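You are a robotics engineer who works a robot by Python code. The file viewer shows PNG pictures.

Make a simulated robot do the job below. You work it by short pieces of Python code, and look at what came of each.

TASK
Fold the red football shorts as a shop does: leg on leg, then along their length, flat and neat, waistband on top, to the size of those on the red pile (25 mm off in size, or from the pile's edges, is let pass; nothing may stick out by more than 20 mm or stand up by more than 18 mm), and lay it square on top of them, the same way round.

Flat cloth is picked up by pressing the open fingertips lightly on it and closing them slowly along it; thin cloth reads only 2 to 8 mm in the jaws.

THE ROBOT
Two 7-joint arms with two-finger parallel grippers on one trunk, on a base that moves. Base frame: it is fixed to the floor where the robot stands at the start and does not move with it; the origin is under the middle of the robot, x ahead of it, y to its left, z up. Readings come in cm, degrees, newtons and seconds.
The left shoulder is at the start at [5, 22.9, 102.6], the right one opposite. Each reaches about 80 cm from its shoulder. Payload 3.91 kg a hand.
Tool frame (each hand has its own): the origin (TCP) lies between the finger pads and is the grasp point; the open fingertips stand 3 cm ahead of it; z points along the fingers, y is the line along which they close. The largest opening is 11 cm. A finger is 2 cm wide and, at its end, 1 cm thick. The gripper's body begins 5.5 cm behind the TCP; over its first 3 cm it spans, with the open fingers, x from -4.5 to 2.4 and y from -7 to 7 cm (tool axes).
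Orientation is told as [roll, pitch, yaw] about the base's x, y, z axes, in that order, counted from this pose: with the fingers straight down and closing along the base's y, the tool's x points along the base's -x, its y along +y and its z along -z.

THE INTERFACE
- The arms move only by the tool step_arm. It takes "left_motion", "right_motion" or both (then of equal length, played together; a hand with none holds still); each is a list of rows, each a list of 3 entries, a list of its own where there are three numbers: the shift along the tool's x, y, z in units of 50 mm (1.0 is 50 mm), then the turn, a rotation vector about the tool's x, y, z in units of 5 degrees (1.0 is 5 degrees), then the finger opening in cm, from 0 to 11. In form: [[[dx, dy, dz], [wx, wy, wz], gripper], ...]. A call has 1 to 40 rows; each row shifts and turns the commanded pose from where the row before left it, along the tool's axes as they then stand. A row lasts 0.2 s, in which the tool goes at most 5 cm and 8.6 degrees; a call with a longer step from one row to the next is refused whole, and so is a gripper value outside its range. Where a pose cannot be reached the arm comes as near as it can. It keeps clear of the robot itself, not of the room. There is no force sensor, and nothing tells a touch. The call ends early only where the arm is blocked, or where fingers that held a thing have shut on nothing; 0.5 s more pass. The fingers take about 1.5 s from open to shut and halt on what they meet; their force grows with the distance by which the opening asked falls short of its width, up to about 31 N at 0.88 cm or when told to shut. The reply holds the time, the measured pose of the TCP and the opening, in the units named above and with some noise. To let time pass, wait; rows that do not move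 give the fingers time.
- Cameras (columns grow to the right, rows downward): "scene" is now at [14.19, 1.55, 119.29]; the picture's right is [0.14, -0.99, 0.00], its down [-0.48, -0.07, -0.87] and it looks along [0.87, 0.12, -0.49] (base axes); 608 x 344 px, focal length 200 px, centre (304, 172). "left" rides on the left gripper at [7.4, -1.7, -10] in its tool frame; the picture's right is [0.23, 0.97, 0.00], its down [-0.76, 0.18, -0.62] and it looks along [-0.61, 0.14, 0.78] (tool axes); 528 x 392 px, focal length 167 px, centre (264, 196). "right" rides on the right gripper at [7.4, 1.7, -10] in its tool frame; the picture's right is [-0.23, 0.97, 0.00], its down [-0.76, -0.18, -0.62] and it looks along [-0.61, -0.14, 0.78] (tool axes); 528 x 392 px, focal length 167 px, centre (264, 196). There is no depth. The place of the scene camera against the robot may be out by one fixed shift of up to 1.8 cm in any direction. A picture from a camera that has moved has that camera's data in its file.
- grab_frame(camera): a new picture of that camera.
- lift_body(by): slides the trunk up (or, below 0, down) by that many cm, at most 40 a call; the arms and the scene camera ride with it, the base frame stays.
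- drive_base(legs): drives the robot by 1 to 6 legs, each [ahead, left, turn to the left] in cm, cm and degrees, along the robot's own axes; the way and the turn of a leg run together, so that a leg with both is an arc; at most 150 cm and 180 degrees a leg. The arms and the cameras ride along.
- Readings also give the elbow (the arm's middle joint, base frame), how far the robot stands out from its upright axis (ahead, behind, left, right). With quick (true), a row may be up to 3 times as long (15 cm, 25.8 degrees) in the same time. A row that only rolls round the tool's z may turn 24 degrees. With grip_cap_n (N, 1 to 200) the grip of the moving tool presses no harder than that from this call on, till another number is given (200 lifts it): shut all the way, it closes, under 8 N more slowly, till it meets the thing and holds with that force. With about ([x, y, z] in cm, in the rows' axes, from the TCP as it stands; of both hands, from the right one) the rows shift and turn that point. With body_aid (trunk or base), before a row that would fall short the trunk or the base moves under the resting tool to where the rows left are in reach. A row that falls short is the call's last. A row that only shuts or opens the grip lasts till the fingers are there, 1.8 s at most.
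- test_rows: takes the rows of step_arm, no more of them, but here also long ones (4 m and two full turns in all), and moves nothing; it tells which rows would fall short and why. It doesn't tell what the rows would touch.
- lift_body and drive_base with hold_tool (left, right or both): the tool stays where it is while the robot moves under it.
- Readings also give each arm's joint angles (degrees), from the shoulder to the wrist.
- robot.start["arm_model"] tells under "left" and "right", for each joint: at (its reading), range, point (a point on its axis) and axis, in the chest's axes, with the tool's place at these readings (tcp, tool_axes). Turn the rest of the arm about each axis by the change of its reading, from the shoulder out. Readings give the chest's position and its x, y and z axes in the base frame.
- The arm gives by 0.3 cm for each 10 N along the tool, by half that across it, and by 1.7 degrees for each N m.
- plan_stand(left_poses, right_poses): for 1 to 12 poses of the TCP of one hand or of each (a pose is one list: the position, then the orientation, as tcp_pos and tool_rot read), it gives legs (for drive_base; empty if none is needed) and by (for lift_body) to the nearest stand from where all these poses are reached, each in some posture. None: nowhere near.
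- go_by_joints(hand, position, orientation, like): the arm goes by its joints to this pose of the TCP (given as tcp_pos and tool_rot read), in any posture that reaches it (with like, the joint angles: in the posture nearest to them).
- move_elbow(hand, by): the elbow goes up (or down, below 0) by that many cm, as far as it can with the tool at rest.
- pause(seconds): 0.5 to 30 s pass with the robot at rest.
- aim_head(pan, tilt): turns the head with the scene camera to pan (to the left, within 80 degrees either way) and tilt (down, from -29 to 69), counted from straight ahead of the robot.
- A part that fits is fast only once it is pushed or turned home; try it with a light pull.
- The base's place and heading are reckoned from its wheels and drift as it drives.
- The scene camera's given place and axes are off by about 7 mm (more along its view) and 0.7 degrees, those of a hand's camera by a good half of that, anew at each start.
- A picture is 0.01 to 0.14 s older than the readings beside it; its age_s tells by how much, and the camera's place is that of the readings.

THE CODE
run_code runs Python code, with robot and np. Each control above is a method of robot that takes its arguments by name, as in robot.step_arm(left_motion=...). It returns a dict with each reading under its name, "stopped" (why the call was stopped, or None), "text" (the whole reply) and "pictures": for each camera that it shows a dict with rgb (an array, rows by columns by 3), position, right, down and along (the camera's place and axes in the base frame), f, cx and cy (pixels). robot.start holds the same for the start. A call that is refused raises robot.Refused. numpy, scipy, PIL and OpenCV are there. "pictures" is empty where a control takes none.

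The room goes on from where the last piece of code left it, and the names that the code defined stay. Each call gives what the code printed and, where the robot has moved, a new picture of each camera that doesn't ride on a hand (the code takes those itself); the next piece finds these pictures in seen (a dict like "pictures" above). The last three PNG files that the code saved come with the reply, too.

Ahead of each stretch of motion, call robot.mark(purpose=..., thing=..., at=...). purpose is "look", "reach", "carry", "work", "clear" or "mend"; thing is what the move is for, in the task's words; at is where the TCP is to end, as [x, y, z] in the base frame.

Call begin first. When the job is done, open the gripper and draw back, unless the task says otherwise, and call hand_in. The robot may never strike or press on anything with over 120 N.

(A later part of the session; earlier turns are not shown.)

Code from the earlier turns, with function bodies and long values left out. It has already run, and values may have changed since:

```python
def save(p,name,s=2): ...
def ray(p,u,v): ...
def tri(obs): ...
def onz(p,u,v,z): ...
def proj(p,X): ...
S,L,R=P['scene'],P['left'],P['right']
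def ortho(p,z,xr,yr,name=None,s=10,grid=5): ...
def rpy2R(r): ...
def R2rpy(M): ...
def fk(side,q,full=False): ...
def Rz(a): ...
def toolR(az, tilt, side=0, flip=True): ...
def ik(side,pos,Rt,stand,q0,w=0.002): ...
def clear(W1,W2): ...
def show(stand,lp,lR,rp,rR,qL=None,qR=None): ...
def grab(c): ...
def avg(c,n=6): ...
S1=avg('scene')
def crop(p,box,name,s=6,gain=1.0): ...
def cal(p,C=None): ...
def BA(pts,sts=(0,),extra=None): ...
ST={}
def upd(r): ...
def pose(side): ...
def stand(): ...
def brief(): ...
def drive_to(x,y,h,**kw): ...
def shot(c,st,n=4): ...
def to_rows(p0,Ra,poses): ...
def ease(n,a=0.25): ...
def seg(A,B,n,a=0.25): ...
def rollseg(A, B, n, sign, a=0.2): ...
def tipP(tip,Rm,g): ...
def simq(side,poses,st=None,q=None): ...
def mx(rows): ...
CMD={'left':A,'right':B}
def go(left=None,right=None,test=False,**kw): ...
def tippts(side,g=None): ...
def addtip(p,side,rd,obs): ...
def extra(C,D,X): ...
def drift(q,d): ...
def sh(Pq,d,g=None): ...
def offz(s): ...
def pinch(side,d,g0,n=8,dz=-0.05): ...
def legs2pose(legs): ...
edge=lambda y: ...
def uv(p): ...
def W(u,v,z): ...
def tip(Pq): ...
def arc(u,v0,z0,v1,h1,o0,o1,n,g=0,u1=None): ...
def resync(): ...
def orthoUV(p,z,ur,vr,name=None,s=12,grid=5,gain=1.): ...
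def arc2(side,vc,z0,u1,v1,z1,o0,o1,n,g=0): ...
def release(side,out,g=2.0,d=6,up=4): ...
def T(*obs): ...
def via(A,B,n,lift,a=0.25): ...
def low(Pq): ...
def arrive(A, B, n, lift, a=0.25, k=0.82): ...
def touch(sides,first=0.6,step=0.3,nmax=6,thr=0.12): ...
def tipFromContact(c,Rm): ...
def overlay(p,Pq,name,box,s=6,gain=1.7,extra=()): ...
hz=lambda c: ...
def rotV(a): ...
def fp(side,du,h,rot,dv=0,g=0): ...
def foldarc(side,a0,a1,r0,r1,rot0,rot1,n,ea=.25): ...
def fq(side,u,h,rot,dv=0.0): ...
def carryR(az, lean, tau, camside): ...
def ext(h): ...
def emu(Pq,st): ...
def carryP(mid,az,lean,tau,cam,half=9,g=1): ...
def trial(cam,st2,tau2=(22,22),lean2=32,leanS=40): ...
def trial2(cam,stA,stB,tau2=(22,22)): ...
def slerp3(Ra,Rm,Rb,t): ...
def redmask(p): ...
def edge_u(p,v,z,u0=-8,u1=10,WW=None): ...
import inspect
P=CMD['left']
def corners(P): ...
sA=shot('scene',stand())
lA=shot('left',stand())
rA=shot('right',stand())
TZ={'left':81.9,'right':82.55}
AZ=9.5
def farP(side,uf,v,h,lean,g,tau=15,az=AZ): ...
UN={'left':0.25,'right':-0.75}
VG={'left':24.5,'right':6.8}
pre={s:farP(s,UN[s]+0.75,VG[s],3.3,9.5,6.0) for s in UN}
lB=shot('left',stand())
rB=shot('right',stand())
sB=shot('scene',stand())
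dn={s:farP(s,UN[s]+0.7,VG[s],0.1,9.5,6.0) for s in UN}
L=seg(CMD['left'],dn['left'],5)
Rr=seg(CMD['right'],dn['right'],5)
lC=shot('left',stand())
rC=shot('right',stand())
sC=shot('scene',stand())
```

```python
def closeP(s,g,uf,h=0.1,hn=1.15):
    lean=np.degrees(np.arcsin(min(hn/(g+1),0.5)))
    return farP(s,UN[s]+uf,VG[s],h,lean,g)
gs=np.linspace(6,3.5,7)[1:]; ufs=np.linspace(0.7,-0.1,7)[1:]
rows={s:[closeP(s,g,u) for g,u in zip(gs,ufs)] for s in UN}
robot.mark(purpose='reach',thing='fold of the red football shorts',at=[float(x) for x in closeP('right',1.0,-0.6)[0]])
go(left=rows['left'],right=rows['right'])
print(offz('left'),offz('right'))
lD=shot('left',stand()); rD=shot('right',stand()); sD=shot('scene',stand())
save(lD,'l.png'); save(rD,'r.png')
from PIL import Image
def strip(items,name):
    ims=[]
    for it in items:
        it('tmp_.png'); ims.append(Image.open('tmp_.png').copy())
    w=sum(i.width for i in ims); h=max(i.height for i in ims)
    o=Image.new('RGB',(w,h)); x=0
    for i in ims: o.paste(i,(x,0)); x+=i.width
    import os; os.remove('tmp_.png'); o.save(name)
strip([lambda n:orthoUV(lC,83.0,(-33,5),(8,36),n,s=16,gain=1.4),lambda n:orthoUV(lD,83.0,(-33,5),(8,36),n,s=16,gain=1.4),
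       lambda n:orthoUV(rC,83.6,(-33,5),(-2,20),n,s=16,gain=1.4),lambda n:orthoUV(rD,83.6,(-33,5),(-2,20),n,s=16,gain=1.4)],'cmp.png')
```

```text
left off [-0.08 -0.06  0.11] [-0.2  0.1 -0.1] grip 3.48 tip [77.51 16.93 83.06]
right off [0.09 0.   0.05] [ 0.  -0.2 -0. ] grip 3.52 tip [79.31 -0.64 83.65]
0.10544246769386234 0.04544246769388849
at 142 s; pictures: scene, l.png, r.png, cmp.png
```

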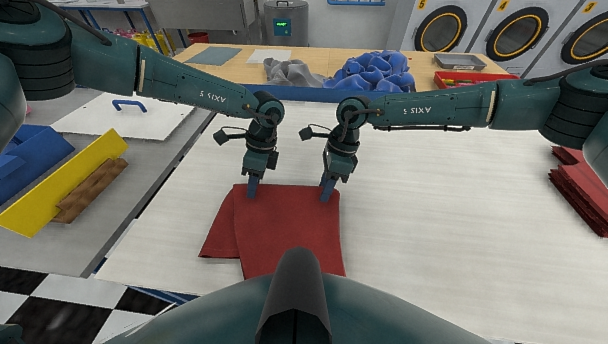

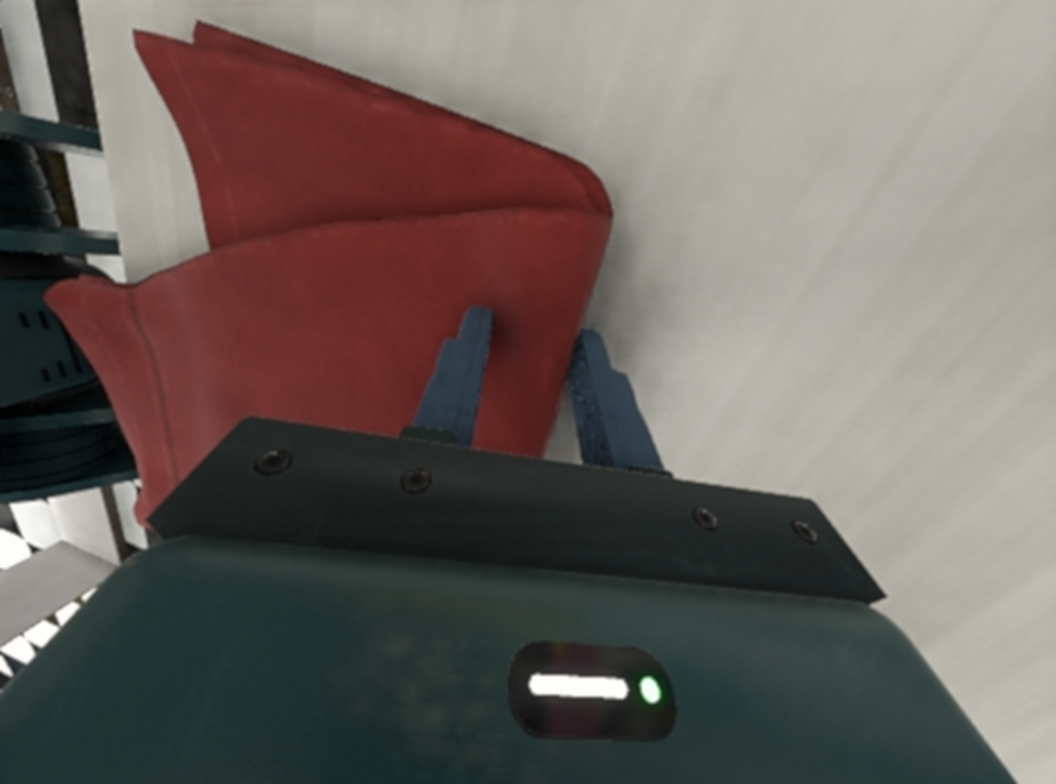

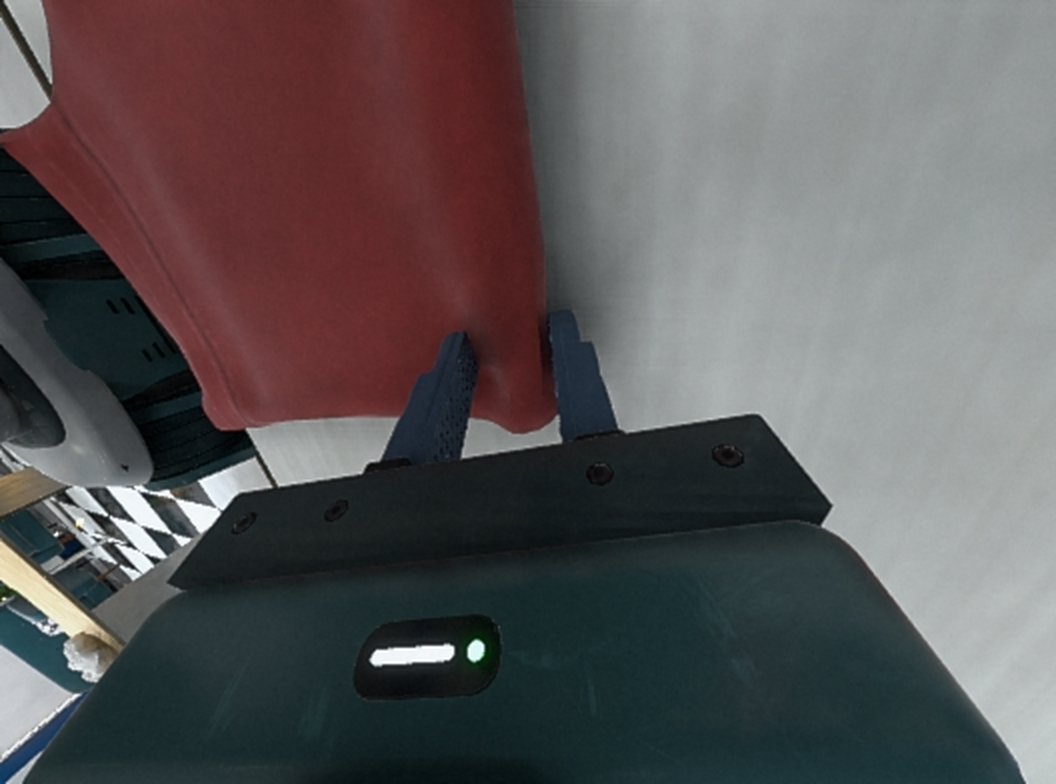

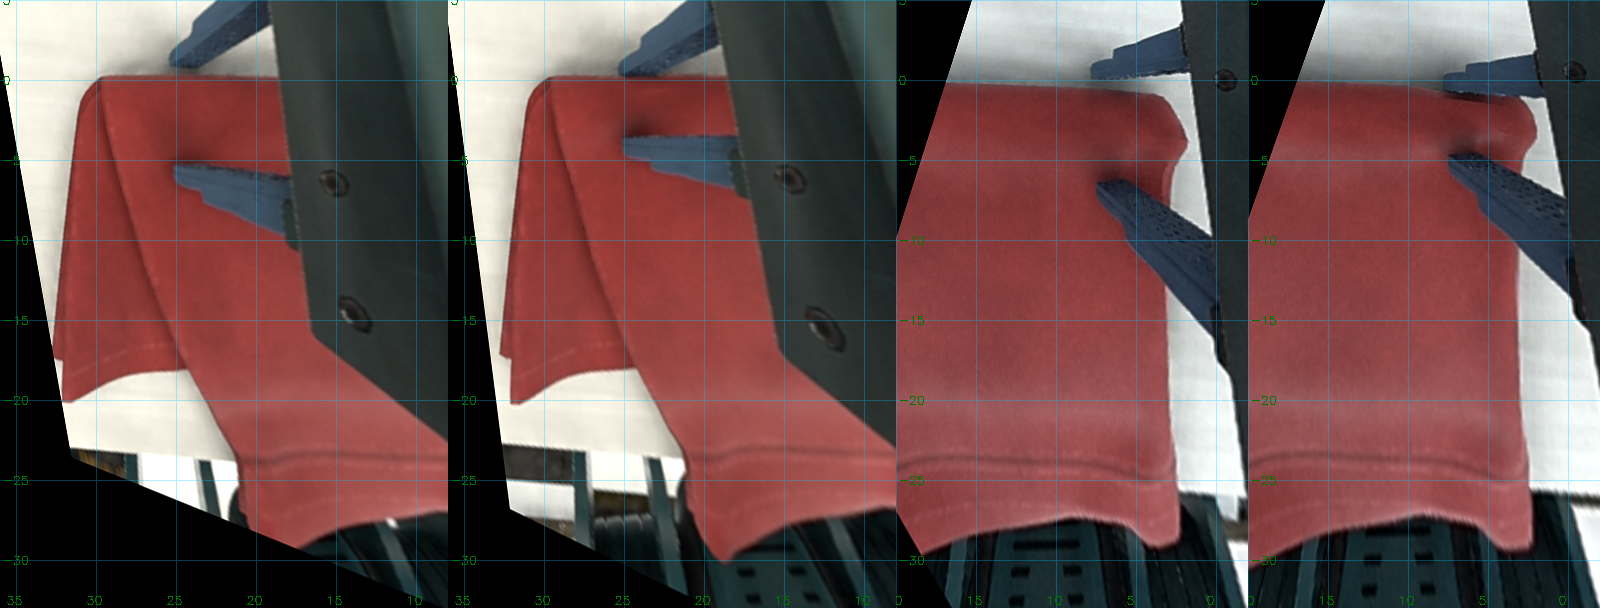

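```python
gs=np.linspace(3.5,2.1,5)[1:]; ufs=np.linspace(-0.1,-0.75,5)[1:]
rows={s:[closeP(s,g,u,hn=1.1) for g,u in zip(gs,ufs)] for s in UN}
go(left=rows['left'],right=rows['right'])
print(offz('left'),offz('right'))
lE=shot('left',stand()); rE=shot('right',stand()); sE=shot('scene',stand())
strip([lambda n:crop(lE,(190,70,350,250),n,s=5,gain=1.6),lambda n:crop(rE,(190,70,350,250),n,s=5,gain=1.6)],'h.png')
crop(sE,(180,110,400,290),'s.png',s=5,gain=1.3)
strip([lambda n:orthoUV(lD,83.0,(-33,5),(8,36),n,s=16,gain=1.4),lambda n:orthoUV(lE,83.0,(-33,5),(8,36),n,s=16,gain=1.4),
       lambda n:orthoUV(rD,83.6,(-33,5),(-2,20),n,s=16,gain=1.4),lambda n:orthoUV(rE,83.6,(-33,5),(-2,20),n,s=16,gain=1.4)],'cmp.png')
```

```text
left off [-0.1  -0.07  0.12] [-0.2 -0.2 -0. ] grip 1.92 tip [77.56 16.95 83.09]
right off [0.03 0.02 0.08] [ 0. -0.  0.] grip 1.98 tip [79.31 -0.6  83.7 ]
0.12139164744790776 0.08139164744791572
at 144 s; pictures: scene, h.png, s.png, cmp.png
```

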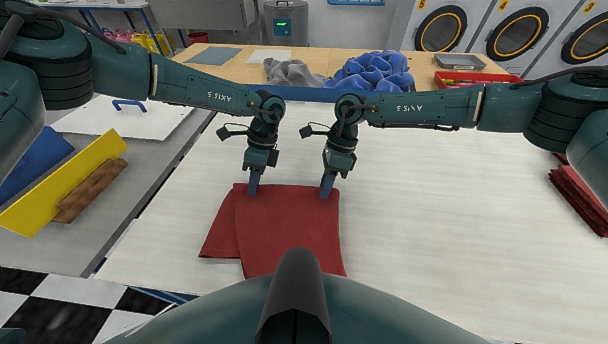

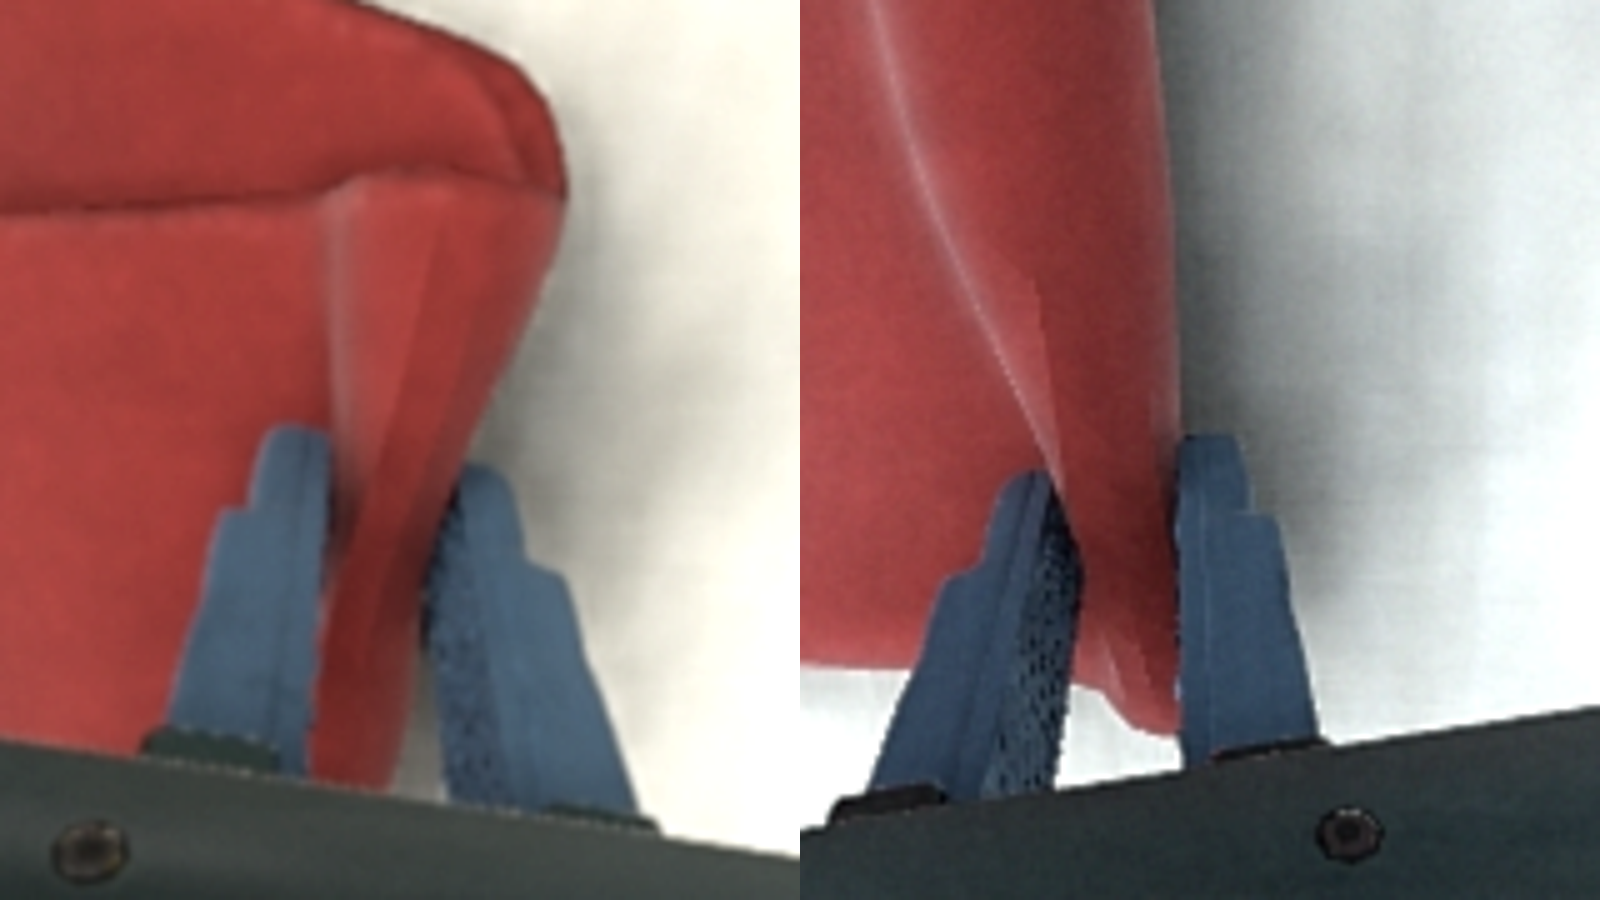

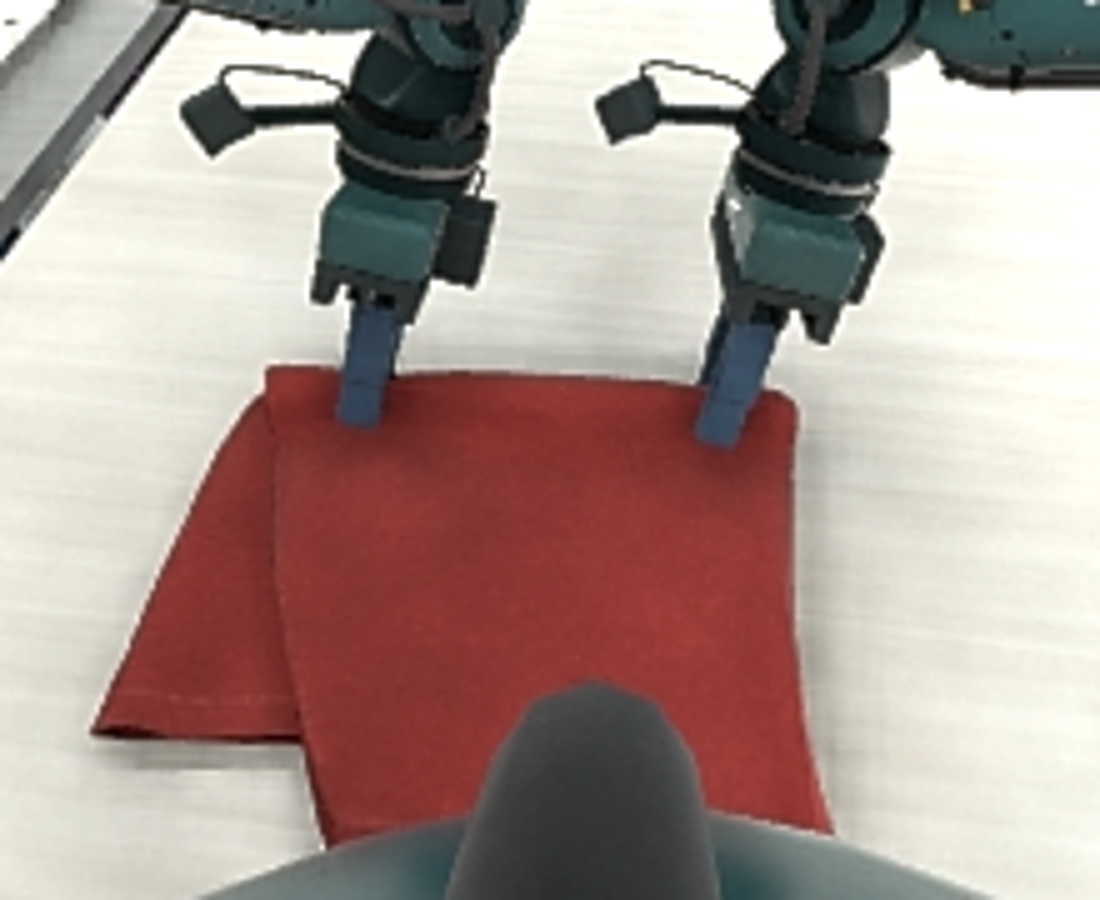

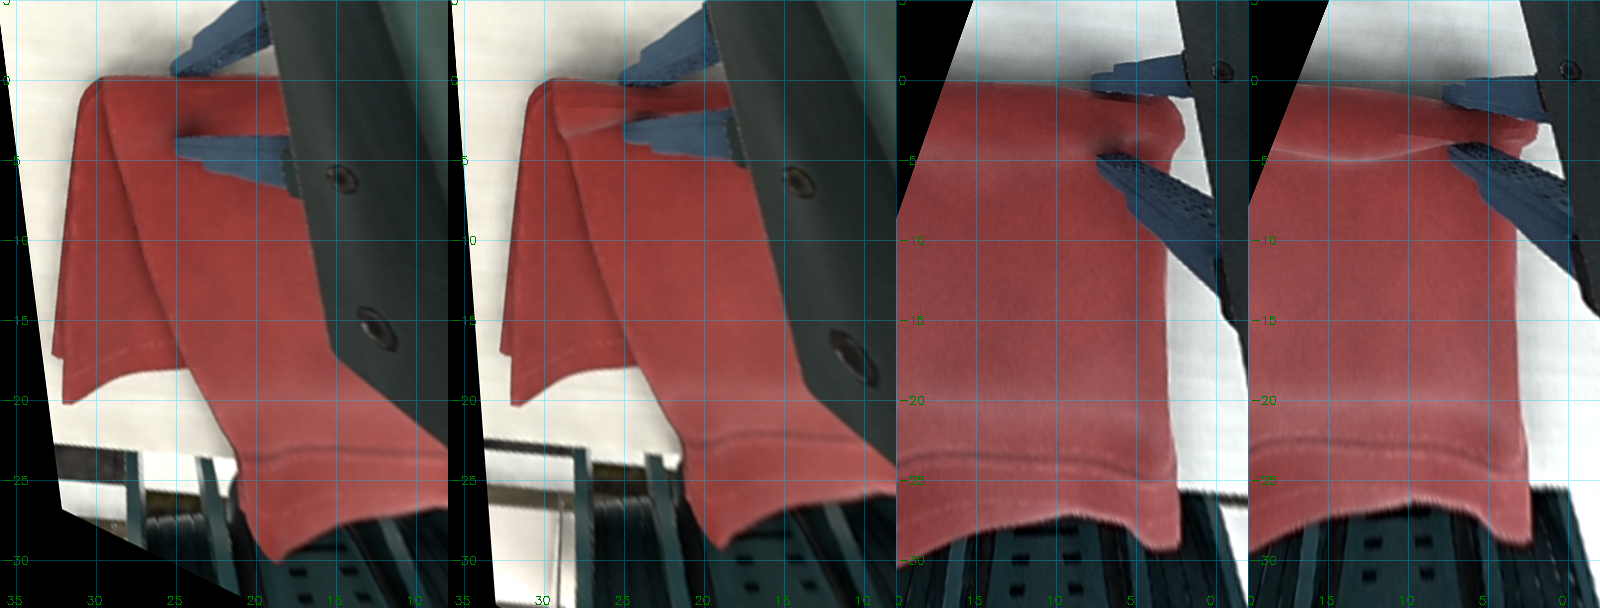

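```python
def fin(s):
    a=farP(s,UN[s]-0.8,VG[s],0.2,23,1.7); b=farP(s,UN[s]-0.85,VG[s],0.35,25,1.3); c=farP(s,UN[s]-0.85,VG[s],0.5,26.5,0.8)
    return [a,b,(c[0],c[1],0.0),(c[0],c[1],0.0),(c[0],c[1],0.0)]
go(left=fin('left'),right=fin('right'),grip_cap_n=20)
print(offz('left'),offz('right')); brief()
lF=shot('left',stand()); rF=shot('right',stand()); sF=shot('scene',stand())
strip([lambda n:crop(lF,(190,70,350,250),n,s=5,gain=1.6),lambda n:crop(rF,(190,70,350,250),n,s=5,gain=1.6)],'h.png')
crop(sF,(180,110,400,290),'s.png',s=5,gain=1.3)
strip([lambda n:orthoUV(lD,83.0,(-33,5),(8,36),n,s=16,gain=1.4),lambda n:orthoUV(lF,83.0,(-33,5),(8,36),n,s=16,gain=1.4),
       lambda n:orthoUV(rD,83.6,(-33,5),(-2,20),n,s=16,gain=1.4),lambda n:orthoUV(rF,83.6,(-33,5),(-2,20),n,s=16,gain=1.4)],'cmp.png')
```

```text
left off [-0.12 -0.07  0.12] [-0.3  0.2  0.3] grip 1.06 tip [78.04 17.02 83.38]
right off [0.01 0.01 0.09] [ 0.3  0.3 -0. ] grip 1.06 tip [79.78 -0.51 84.01]
0.12037636663224305 0.09037636663225612
left [79.45, 16.49, 85.97] [-27.5, 13.1, -87.1] grip 1.06 q [99.4, 10.4, -127.8, 70.3, -56.6, 89.1, 134.1] elb [67.13, 28.98, 116.49]
right [81.2, -1.08, 86.59] [-27.6, 13.7, -87.4] grip 1.06 q [88.5, 21.8, -106.0, 77.1, -56.3, 77.5, -39.0] elb [76.2, -29.9, 111.4]
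base [36.75, -3.58, 9.7] chest [36.64, -3.61, 112.72] t 145.4 stopped None
at 145 s; pictures: scene, h.png, s.png, cmp.png
```

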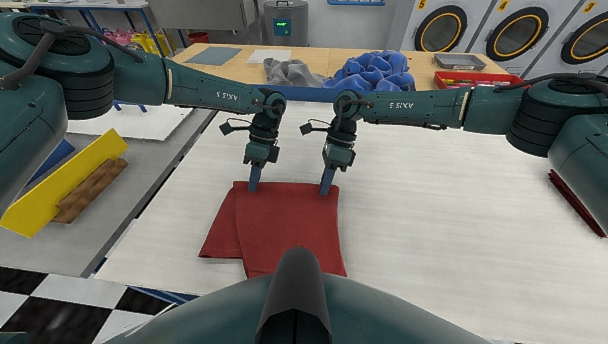

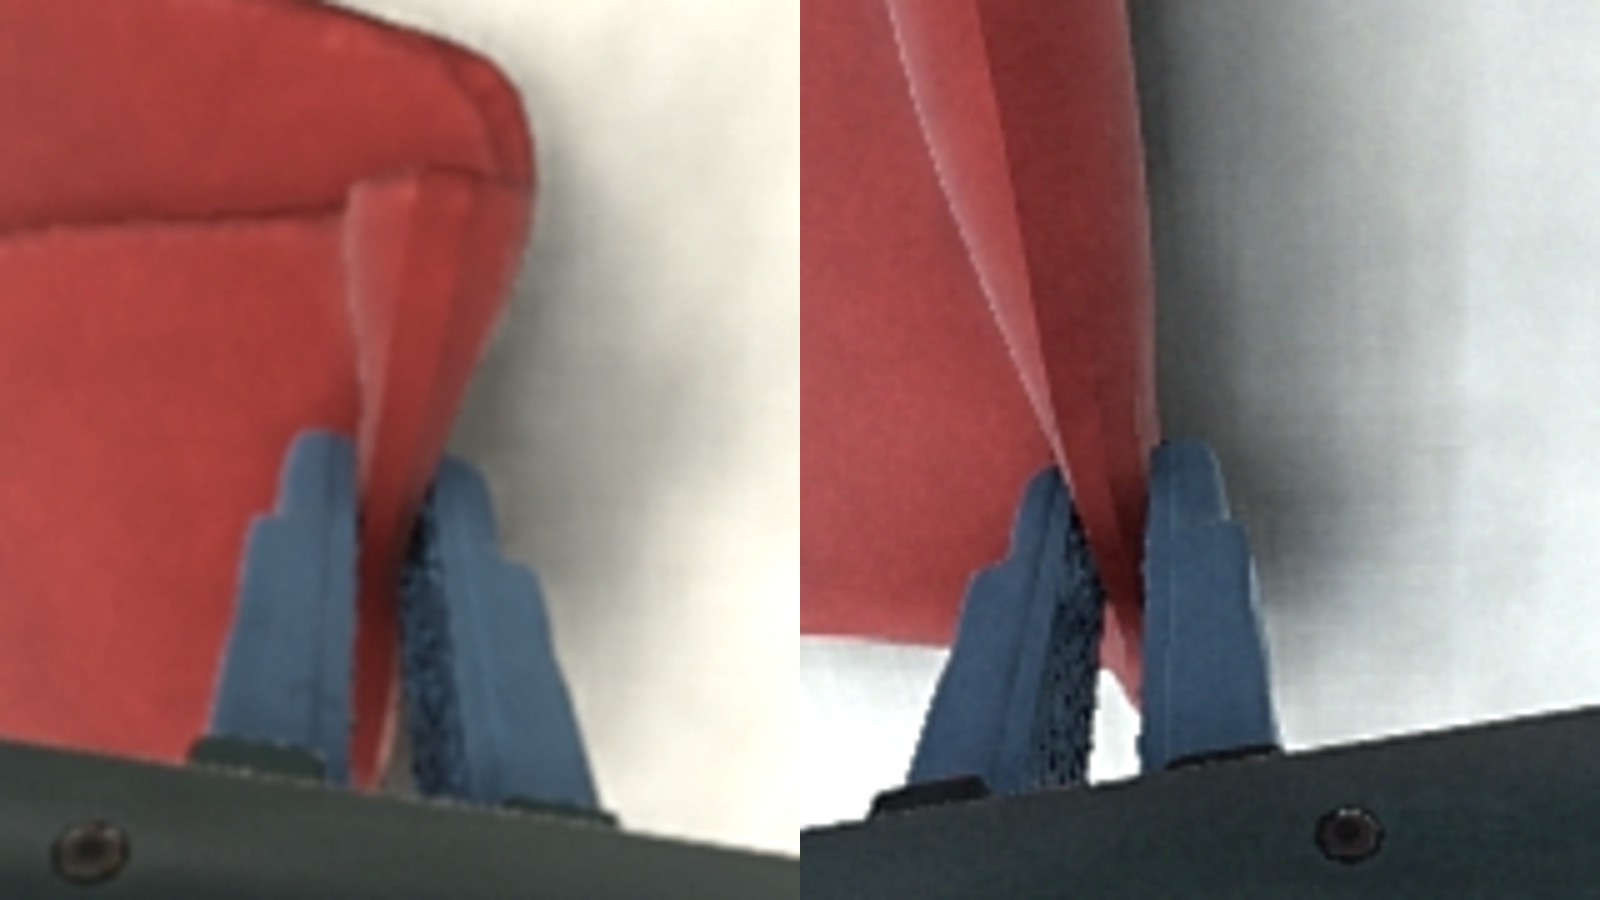

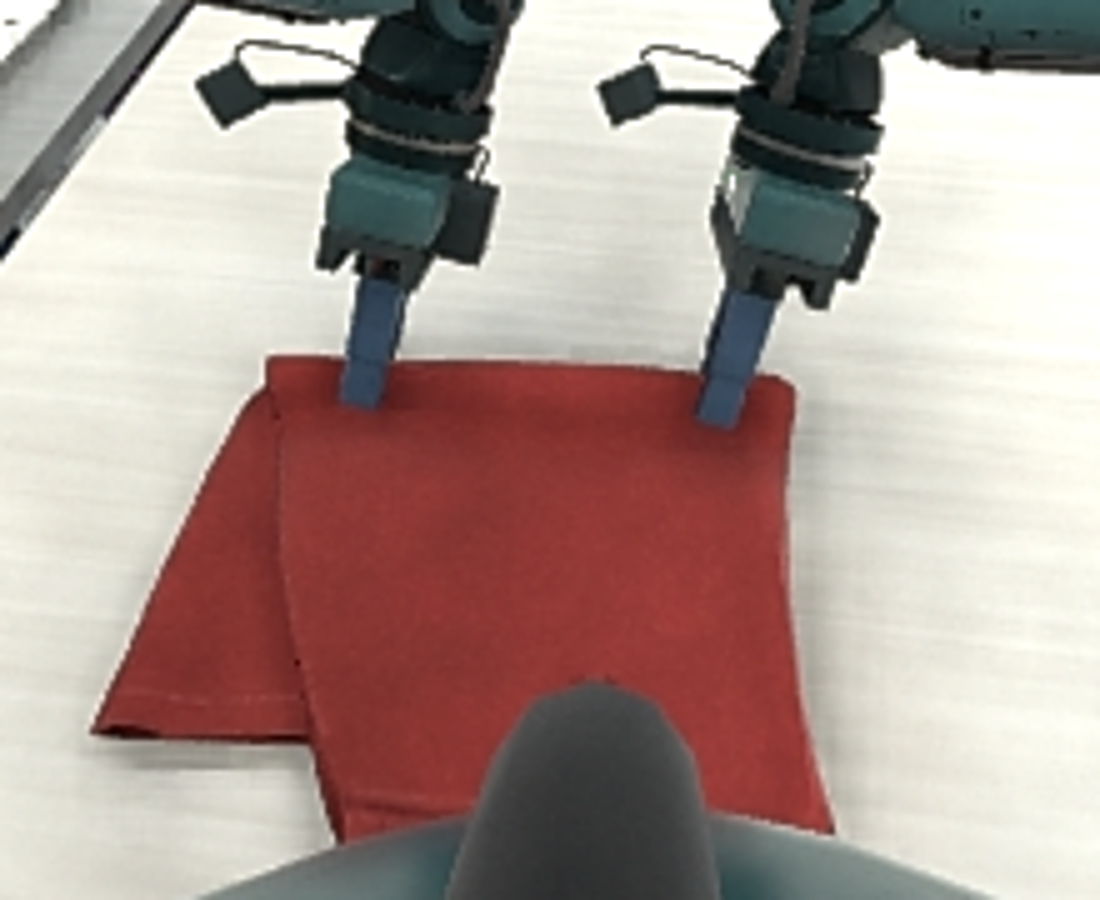

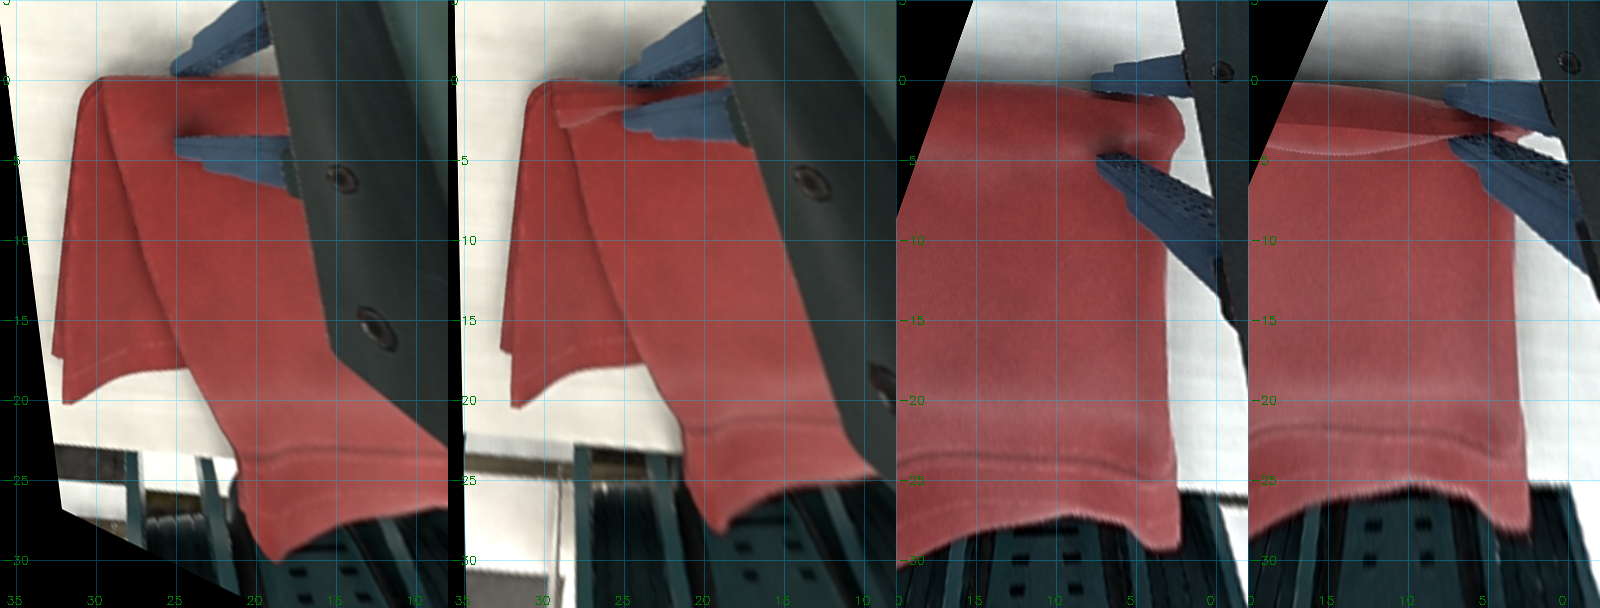

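```python
tl,tr=tip(CMD['left']),tip(CMD['right']); MID0=(tl+tr)/2; HV=(tl-tr)/2
print(MID0,HV)
def two(mid,az,lean,tau=15,g=0.0,gap=0.0):
    tau=(tau,tau) if np.isscalar(tau) else tau
    lean=(lean,lean) if np.isscalar(lean) else lean
    h=Rz(az-AZ)@HV*(1-gap/np.linalg.norm(HV[:2])/2)
    mid=np.array(mid,float)
    return tipP(mid+h,carryR(az,lean[0],tau[0],1),g),tipP(mid-h,carryR(az,lean[1],tau[1],1),g)
a,b=two(MID0,AZ,26.5); print(a[0]-CMD['left'][0],b[0]-CMD['right'][0])
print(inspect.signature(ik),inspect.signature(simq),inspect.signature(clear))
print(stand())
def trial(A,B,tau,lend=32,azf=-85.3,zs=116,ys=-58):
    seq=[two(MID0+[-4,-0.6,14],AZ,14,15),two(MID0+[-6,0,27],AZ,8,15)]
    def E(P,st): return tuple(emu(p,st) for p in P)
    seq+=[E(two([91.5,ys,zs],azf,10,tau),A),E(two([92,-66,108.5],azf,18,tau),A),E(two([92.3,-74,101],azf,25,tau),A),E(two([92.3,-74,101],azf,25,tau),B),
          E(two([92.8,-81,94.5],azf,29,tau),B),E(two([93.2,-88,88.5],azf,lend,tau),B),E(two([93.2,-92,88],azf,15,tau),B)]
    print(A,B,tau,lend); go(left=[s[0] for s in seq],right=[s[1] for s in seq],test=True)
for tau in (15,18,22):
    trial((35.5,-50,-42),(36,-68,-42),tau)
```

```text
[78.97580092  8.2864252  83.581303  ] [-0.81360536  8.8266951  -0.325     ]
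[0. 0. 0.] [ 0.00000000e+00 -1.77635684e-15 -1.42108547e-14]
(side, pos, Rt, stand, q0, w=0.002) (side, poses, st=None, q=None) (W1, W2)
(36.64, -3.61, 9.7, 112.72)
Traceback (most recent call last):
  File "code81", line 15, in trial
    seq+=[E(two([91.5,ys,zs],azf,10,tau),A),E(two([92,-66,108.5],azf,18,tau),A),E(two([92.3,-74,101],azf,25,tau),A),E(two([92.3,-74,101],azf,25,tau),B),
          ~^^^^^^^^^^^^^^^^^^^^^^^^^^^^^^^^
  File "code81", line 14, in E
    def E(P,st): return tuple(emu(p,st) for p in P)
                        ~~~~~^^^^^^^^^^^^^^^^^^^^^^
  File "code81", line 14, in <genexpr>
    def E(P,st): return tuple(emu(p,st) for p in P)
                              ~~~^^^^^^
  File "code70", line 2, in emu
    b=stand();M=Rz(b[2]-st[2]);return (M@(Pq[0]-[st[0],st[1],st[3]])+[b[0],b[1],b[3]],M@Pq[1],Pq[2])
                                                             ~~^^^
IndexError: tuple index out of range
at 145 s; pictures: none, as the robot has not moved
```

```python
for tau in (15,18,22):
    trial((35.5,-50,-42,112.7),(36,-68,-42,112.7),tau)
```

```text
(35.5, -50, -42, 112.7) (36, -68, -42, 112.7) 15 32
left hand would fall short: row 5, 8 (row 5: the arm is stretched; short by 3.4 cm and 2.0 degrees; another posture of the arm reaches the last pose; with body_aid the robot looks for a place from which the rows are in reach)
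right hand would fall short: row 3 (row 3: the arm would meet the robot's body; short by 2.4 cm and 4.0 degrees; the last pose is in reach with the trunk moved by -25.0 cm; with body_aid the robot looks for a place from which the rows are in reach) [(np.float64(27.6), np.float64(43.1)), (np.float64(29.3), np.float64(43.1))]
(35.5, -50, -42, 112.7) (36, -68, -42, 112.7) 18 32
left hand would fall short: row 5, 8 (row 5: joint 4 at its end (1 is at the shoulder); short by 2.0 cm and 1.0 degrees; another posture of the arm reaches the last pose; with body_aid the robot looks for a place from which the rows are in reach)
right hand would fall short: row 3 (row 3: the arm would meet the robot's body; short by 1.2 cm and 2.0 degrees; the last pose is in reach with the trunk moved by -25.0 cm; with body_aid the robot looks for a place from which the rows are in reach) [(np.float64(27.5), np.float64(43.7)), (np.float64(29.2), np.float64(43.7))]
(35.5, -50, -42, 112.7) (36, -68, -42, 112.7) 22 32
every row is in reach [(np.float64(27.3), np.float64(44.7)), (np.float64(29.0), np.float64(44.7))]
at 145 s; pictures: scene
```

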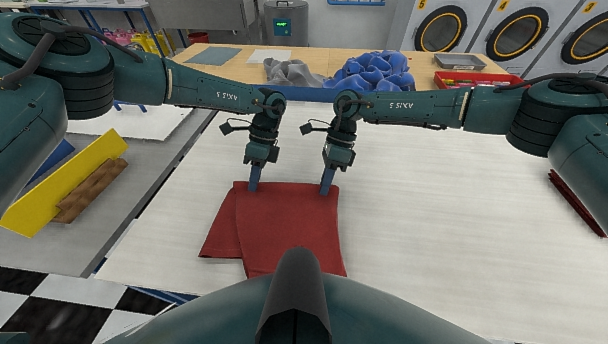

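```python
from scipy.interpolate import CubicSpline, PchipInterpolator
def path(keys,n,a=0.25,w=None,g=0.0):
    # keys: rows of [x,y,z,az,lean,tau]
    K=np.array(keys,float)
    d=np.linalg.norm(np.diff(K[:,:3],axis=0),axis=1)+0.3*np.abs(np.diff(K[:,3]))+0.1*np.abs(np.diff(K[:,4]))
    s=np.r_[0,np.cumsum(d)]/d.sum()
    f=PchipInterpolator(s,K) if len(K)>2 else (lambda t:K[0]+t*(K[1]-K[0]))
    Q=[f(t) for t in ease(n,a)]
    PP=[two(q[:3],q[3],q[4],q[5],g) for q in Q]
    return [p[0] for p in PP],[p[1] for p in PP],Q[-1]
Uv=np.array([np.cos(np.radians(8.5)),np.sin(np.radians(8.5)),0]); Zv=np.array([0,0,1.])
keys=[[*MID0,AZ,26.5,15],[*(MID0-0.8*Uv+6*Zv),AZ,22,15],[*(MID0-3.5*Uv+17*Zv),AZ,13,16],[*(MID0-5*Uv+28.5*Zv),AZ,5,18]]
L,Rr,Qe=path(keys,16,0.3)
go(left=L,right=Rr,test=True)
robot.mark(purpose='carry',thing='folded red football shorts',at=[93.2,-87.5,91.5])
go(left=L,right=Rr); brief()
lG=shot('left',stand()); rG=shot('right',stand()); sG=shot('scene',stand())
save(lG,'l.png'); save(rG,'r.png'); crop(sG,(150,0,450,300),'s.png',s=4,gain=1.3)
```

```text
every row is in reach [(np.float64(2.6), np.float64(2.1)), (np.float64(2.6), np.float64(2.1))]
left off [-0.06 -0.07  0.08] [-0.   0.  -0.1] grip 1.0 tip [ 73.16  16.3  111.84]
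right off [ 0.04  0.11 -0.01] [-0.2 -0.2  0.1] grip 1.0 tip [ 74.89  -1.18 112.39]
left [73.56, 15.43, 114.68] [-5.3, 17.9, -82.2] grip 1.0 q [138.8, 20.5, -115.9, 94.3, -50.0, 102.0, 149.2] elb [55.99, 32.3, 134.39]
right [75.28, -2.04, 115.24] [-5.1, 17.7, -82.0] grip 1.0 q [122.7, 32.4, -92.6, 100.2, -49.5, 84.4, -19.0] elb [70.69, -36.11, 127.3]
base [36.75, -3.58, 9.7] chest [36.67, -3.6, 112.7] t 149.0 stopped None
at 150 s; pictures: scene, l.png, r.png, s.png
```

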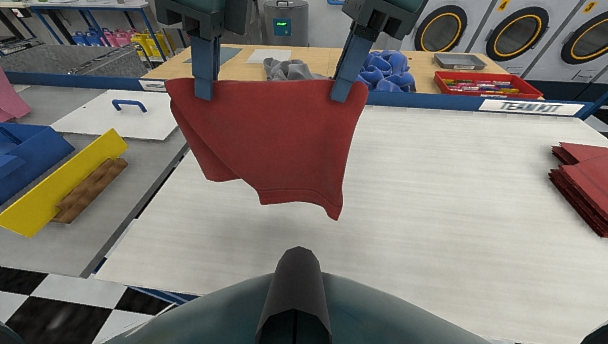

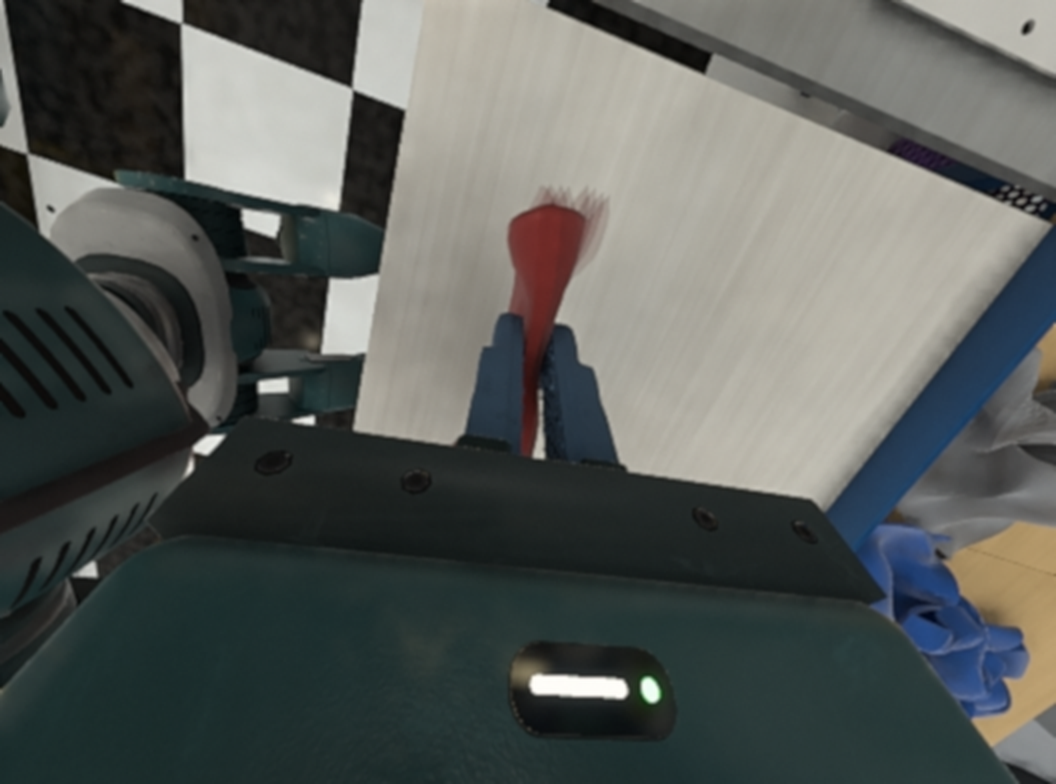

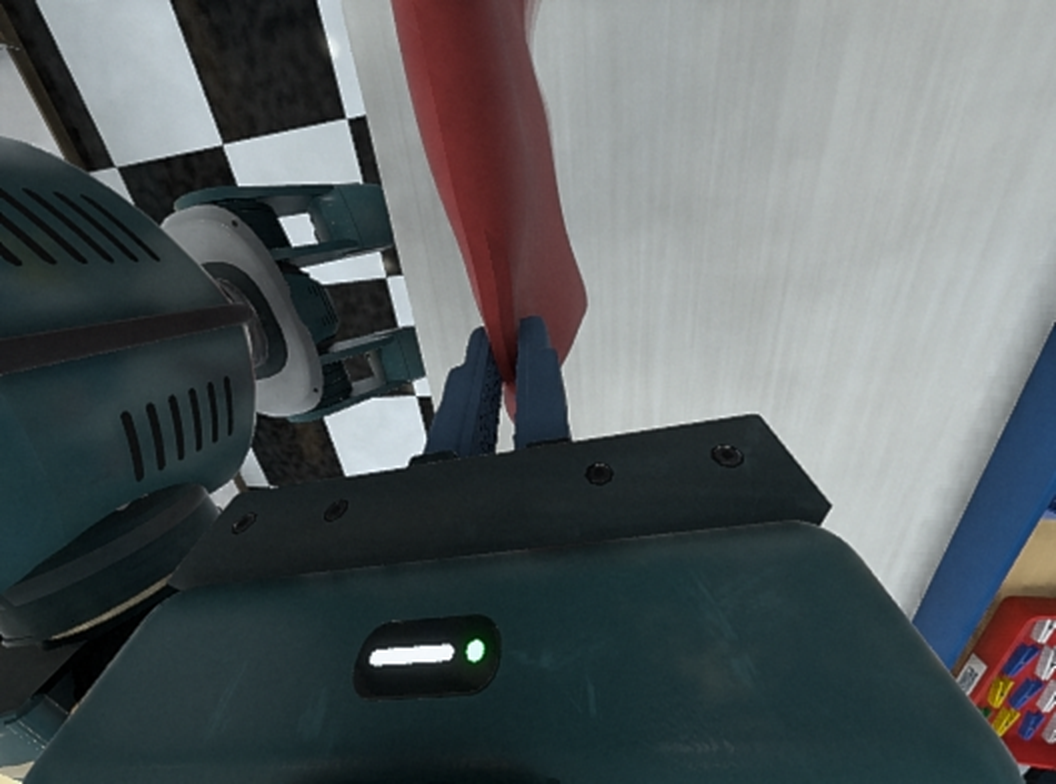

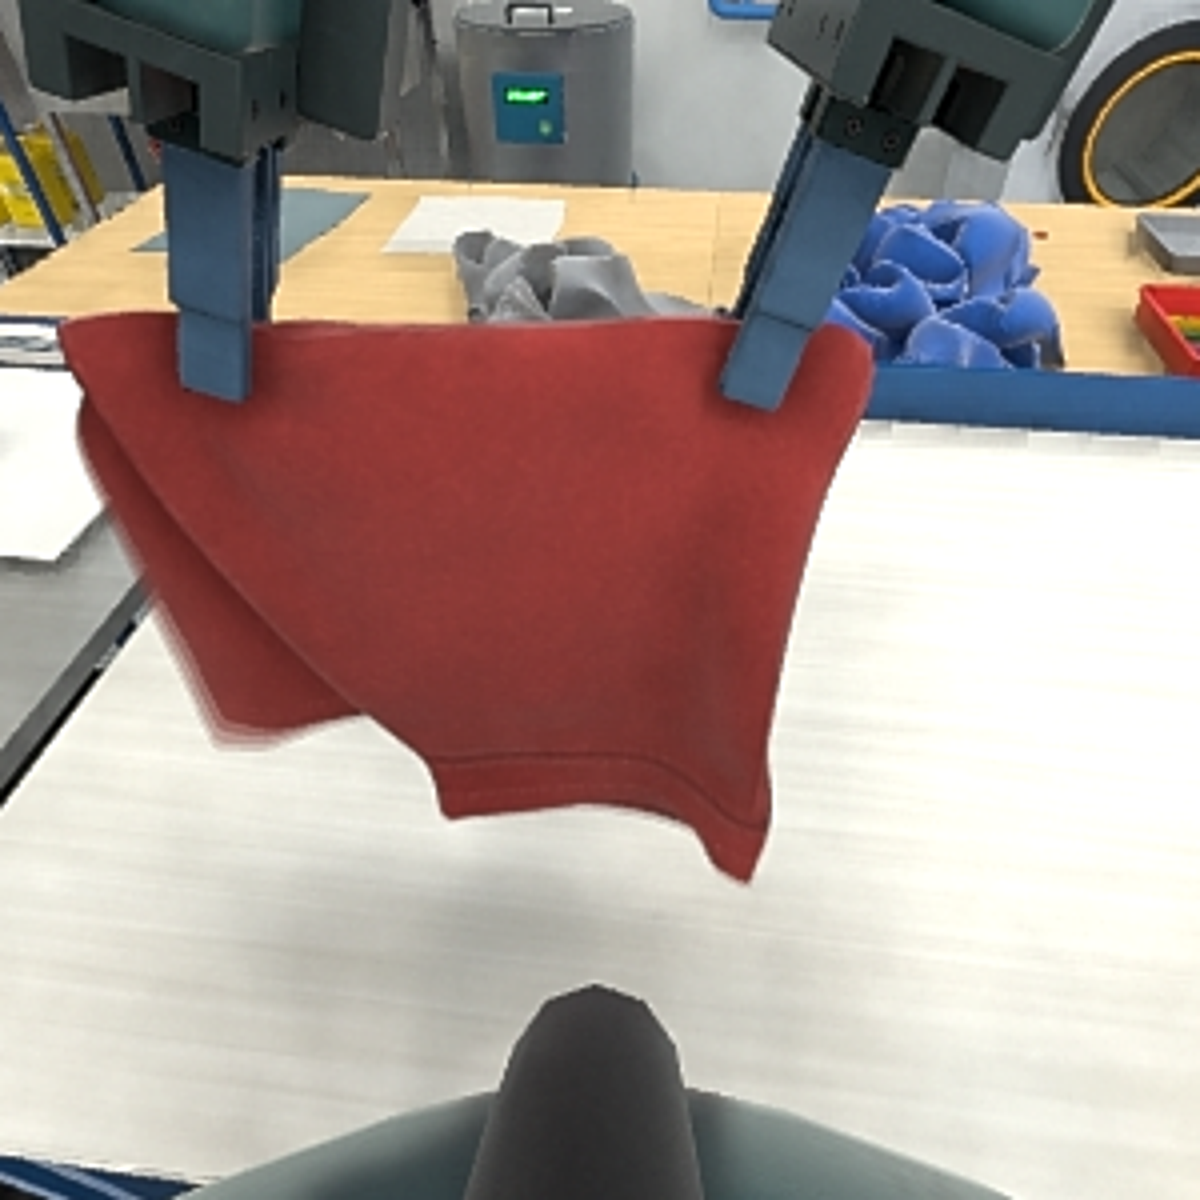

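```python
print({k:v for k,v in ST.items() if k not in ('text',) and ('stand' in k or 'out' in k)})
print([k for k in ST])
for p,pts,z in ((lG,[(214,2),(202,50),(190,130),(178,210)],81.9),(rG,[(173,2),(192,85),(206,170),(214,205)],82.55)):
    print([onz(cal(p),u,v,z).round(1) for u,v in pts])
ortho(cal(rG),82.55,(20,110),(-60,45),'or.png',s=8)
ortho(cal(lG),81.9,(20,110),(-20,70),'ol.png',s=8)
```

```text
{'stands out': [46.0, 30.0, 39.0, 44.0], "left joints allow a turn about the tool's z of": [330.0, -40.0], "right joints allow a turn about the tool's z of": [230.0, -170.0]}
['stopped', 'text', 'taken', 'time_s', 'left_tcp_pos', 'left_tool_rot', 'left_grip_width', 'left_joint angles', 'left_elbow', 'right_tcp_pos', 'right_tool_rot', 'right_grip_width', 'right_joint angles', 'right_elbow', 'trunk travel left (down, up)', 'robot x, y, heading', 'stands out', 'chest position', 'chest axes', 'head pan, tilt', 'stopped in leg 1', "left joints allow a turn about the tool's z of", "right joints allow a turn about the tool's z of"]
[array([53.2, 38.2, 81.9]), array([52.8, 29.8, 81.9]), array([53.9, 13. , 81.9]), array([ 55.5, -10. ,  81.9])]
[array([52.8, 27.4, 82.6]), array([53.7, 12.6, 82.6]), array([53.2, -8.2, 82.6]), array([ 53.7, -19.4,  82.6])]
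at 150 s; pictures: or.png, ol.png
```

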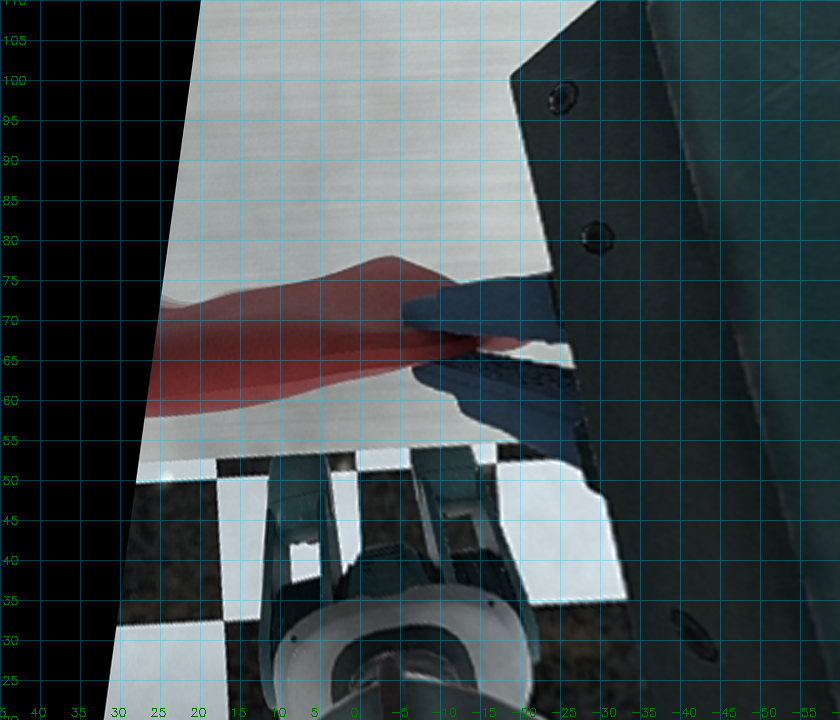

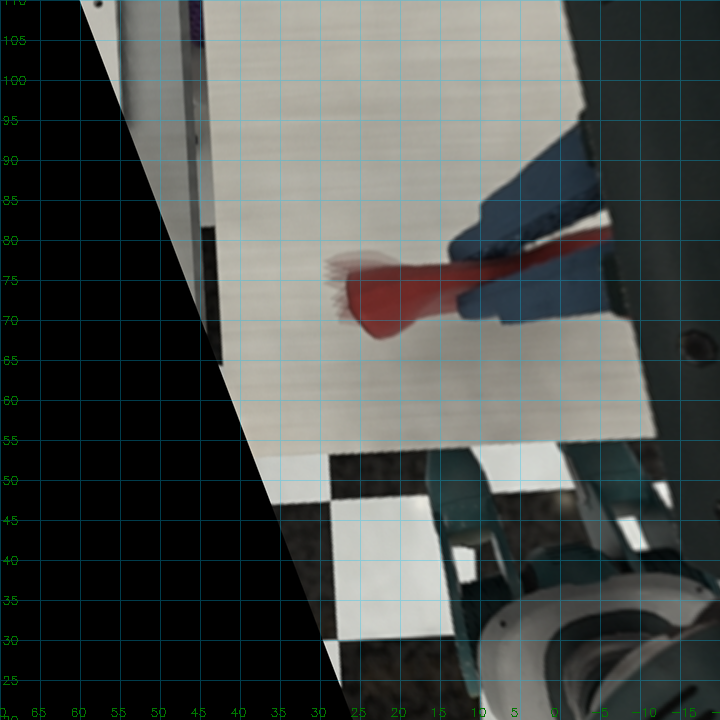

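```python
out=[]
for k,v in list(globals().items()):
    if isinstance(v,dict) and 'rgb' in v and 'along' in v:
        a=np.array(v['along']); out.append((k,v['rgb'].shape[1],np.round(v['position'],0).tolist(),round(np.degrees(np.arctan2(a[1],a[0]))),round(np.degrees(np.arcsin(-a[2])))))
for o in out:
    if o[1]==608 : print(o)
```

```text
('S', 608, [14.0, 2.0, 119.0], 8, 29)
('S1', 608, [46.0, -52.0, 126.0], 1, 45)
('S2', 608, [49.0, -48.0, 126.0], 18, 48)
('S3', 608, [49.0, -48.0, 126.0], 18, 48)
('S6', 608, [46.0, -5.0, 126.0], 19, 48)
('S7', 608, [46.0, -5.0, 126.0], 19, 48)
('S8', 608, [46.0, -5.0, 126.0], 19, 48)
('S9', 608, [46.0, -5.0, 126.0], 19, 48)
('S10', 608, [46.0, -5.0, 126.0], 19, 48)
('S11', 608, [50.0, -1.0, 126.0], 9, 48)
('S13', 608, [50.0, -1.0, 126.0], 9, 48)
('S14', 608, [27.0, -5.0, 126.0], 10, 48)
('S15', 608, [27.0, -5.0, 126.0], 10, 48)
('S16', 608, [27.0, -5.0, 126.0], 10, 48)
('S17', 608, [27.0, -5.0, 126.0], 10, 48)
('S18', 608, [27.0, -5.0, 126.0], 10, 48)
('S19', 608, [27.0, -5.0, 126.0], 10, 48)
('S20', 608, [27.0, -5.0, 126.0], 10, 48)
('S21', 608, [49.0, -1.0, 126.0], 10, 48)
('ps', 608, [49.0, -1.0, 126.0], 10, 48)
('sA', 608, [49.0, -1.0, 126.0], 10, 48)
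('sB', 608, [49.0, -1.0, 126.0], 10, 48)
('sC', 608, [49.0, -1.0, 126.0], 10, 48)
('sD', 608, [49.0, -1.0, 126.0], 10, 48)
('sE', 608, [49.0, -1.0, 126.0], 10, 48)
('sF', 608, [49.0, -1.0, 126.0], 10, 48)
('sG', 608, [49.0, -1.0, 126.0], 10, 48)
at 150 s; pictures: none, as the robot has not moved
```

```python
save(S1,'a.png'); save(S,'b.png')
ortho(cal(S1),86.5,(65,120),(-105,-50),'c.png',s=16)
```

```text
at 150 s; pictures: a.png, b.png, c.png
```

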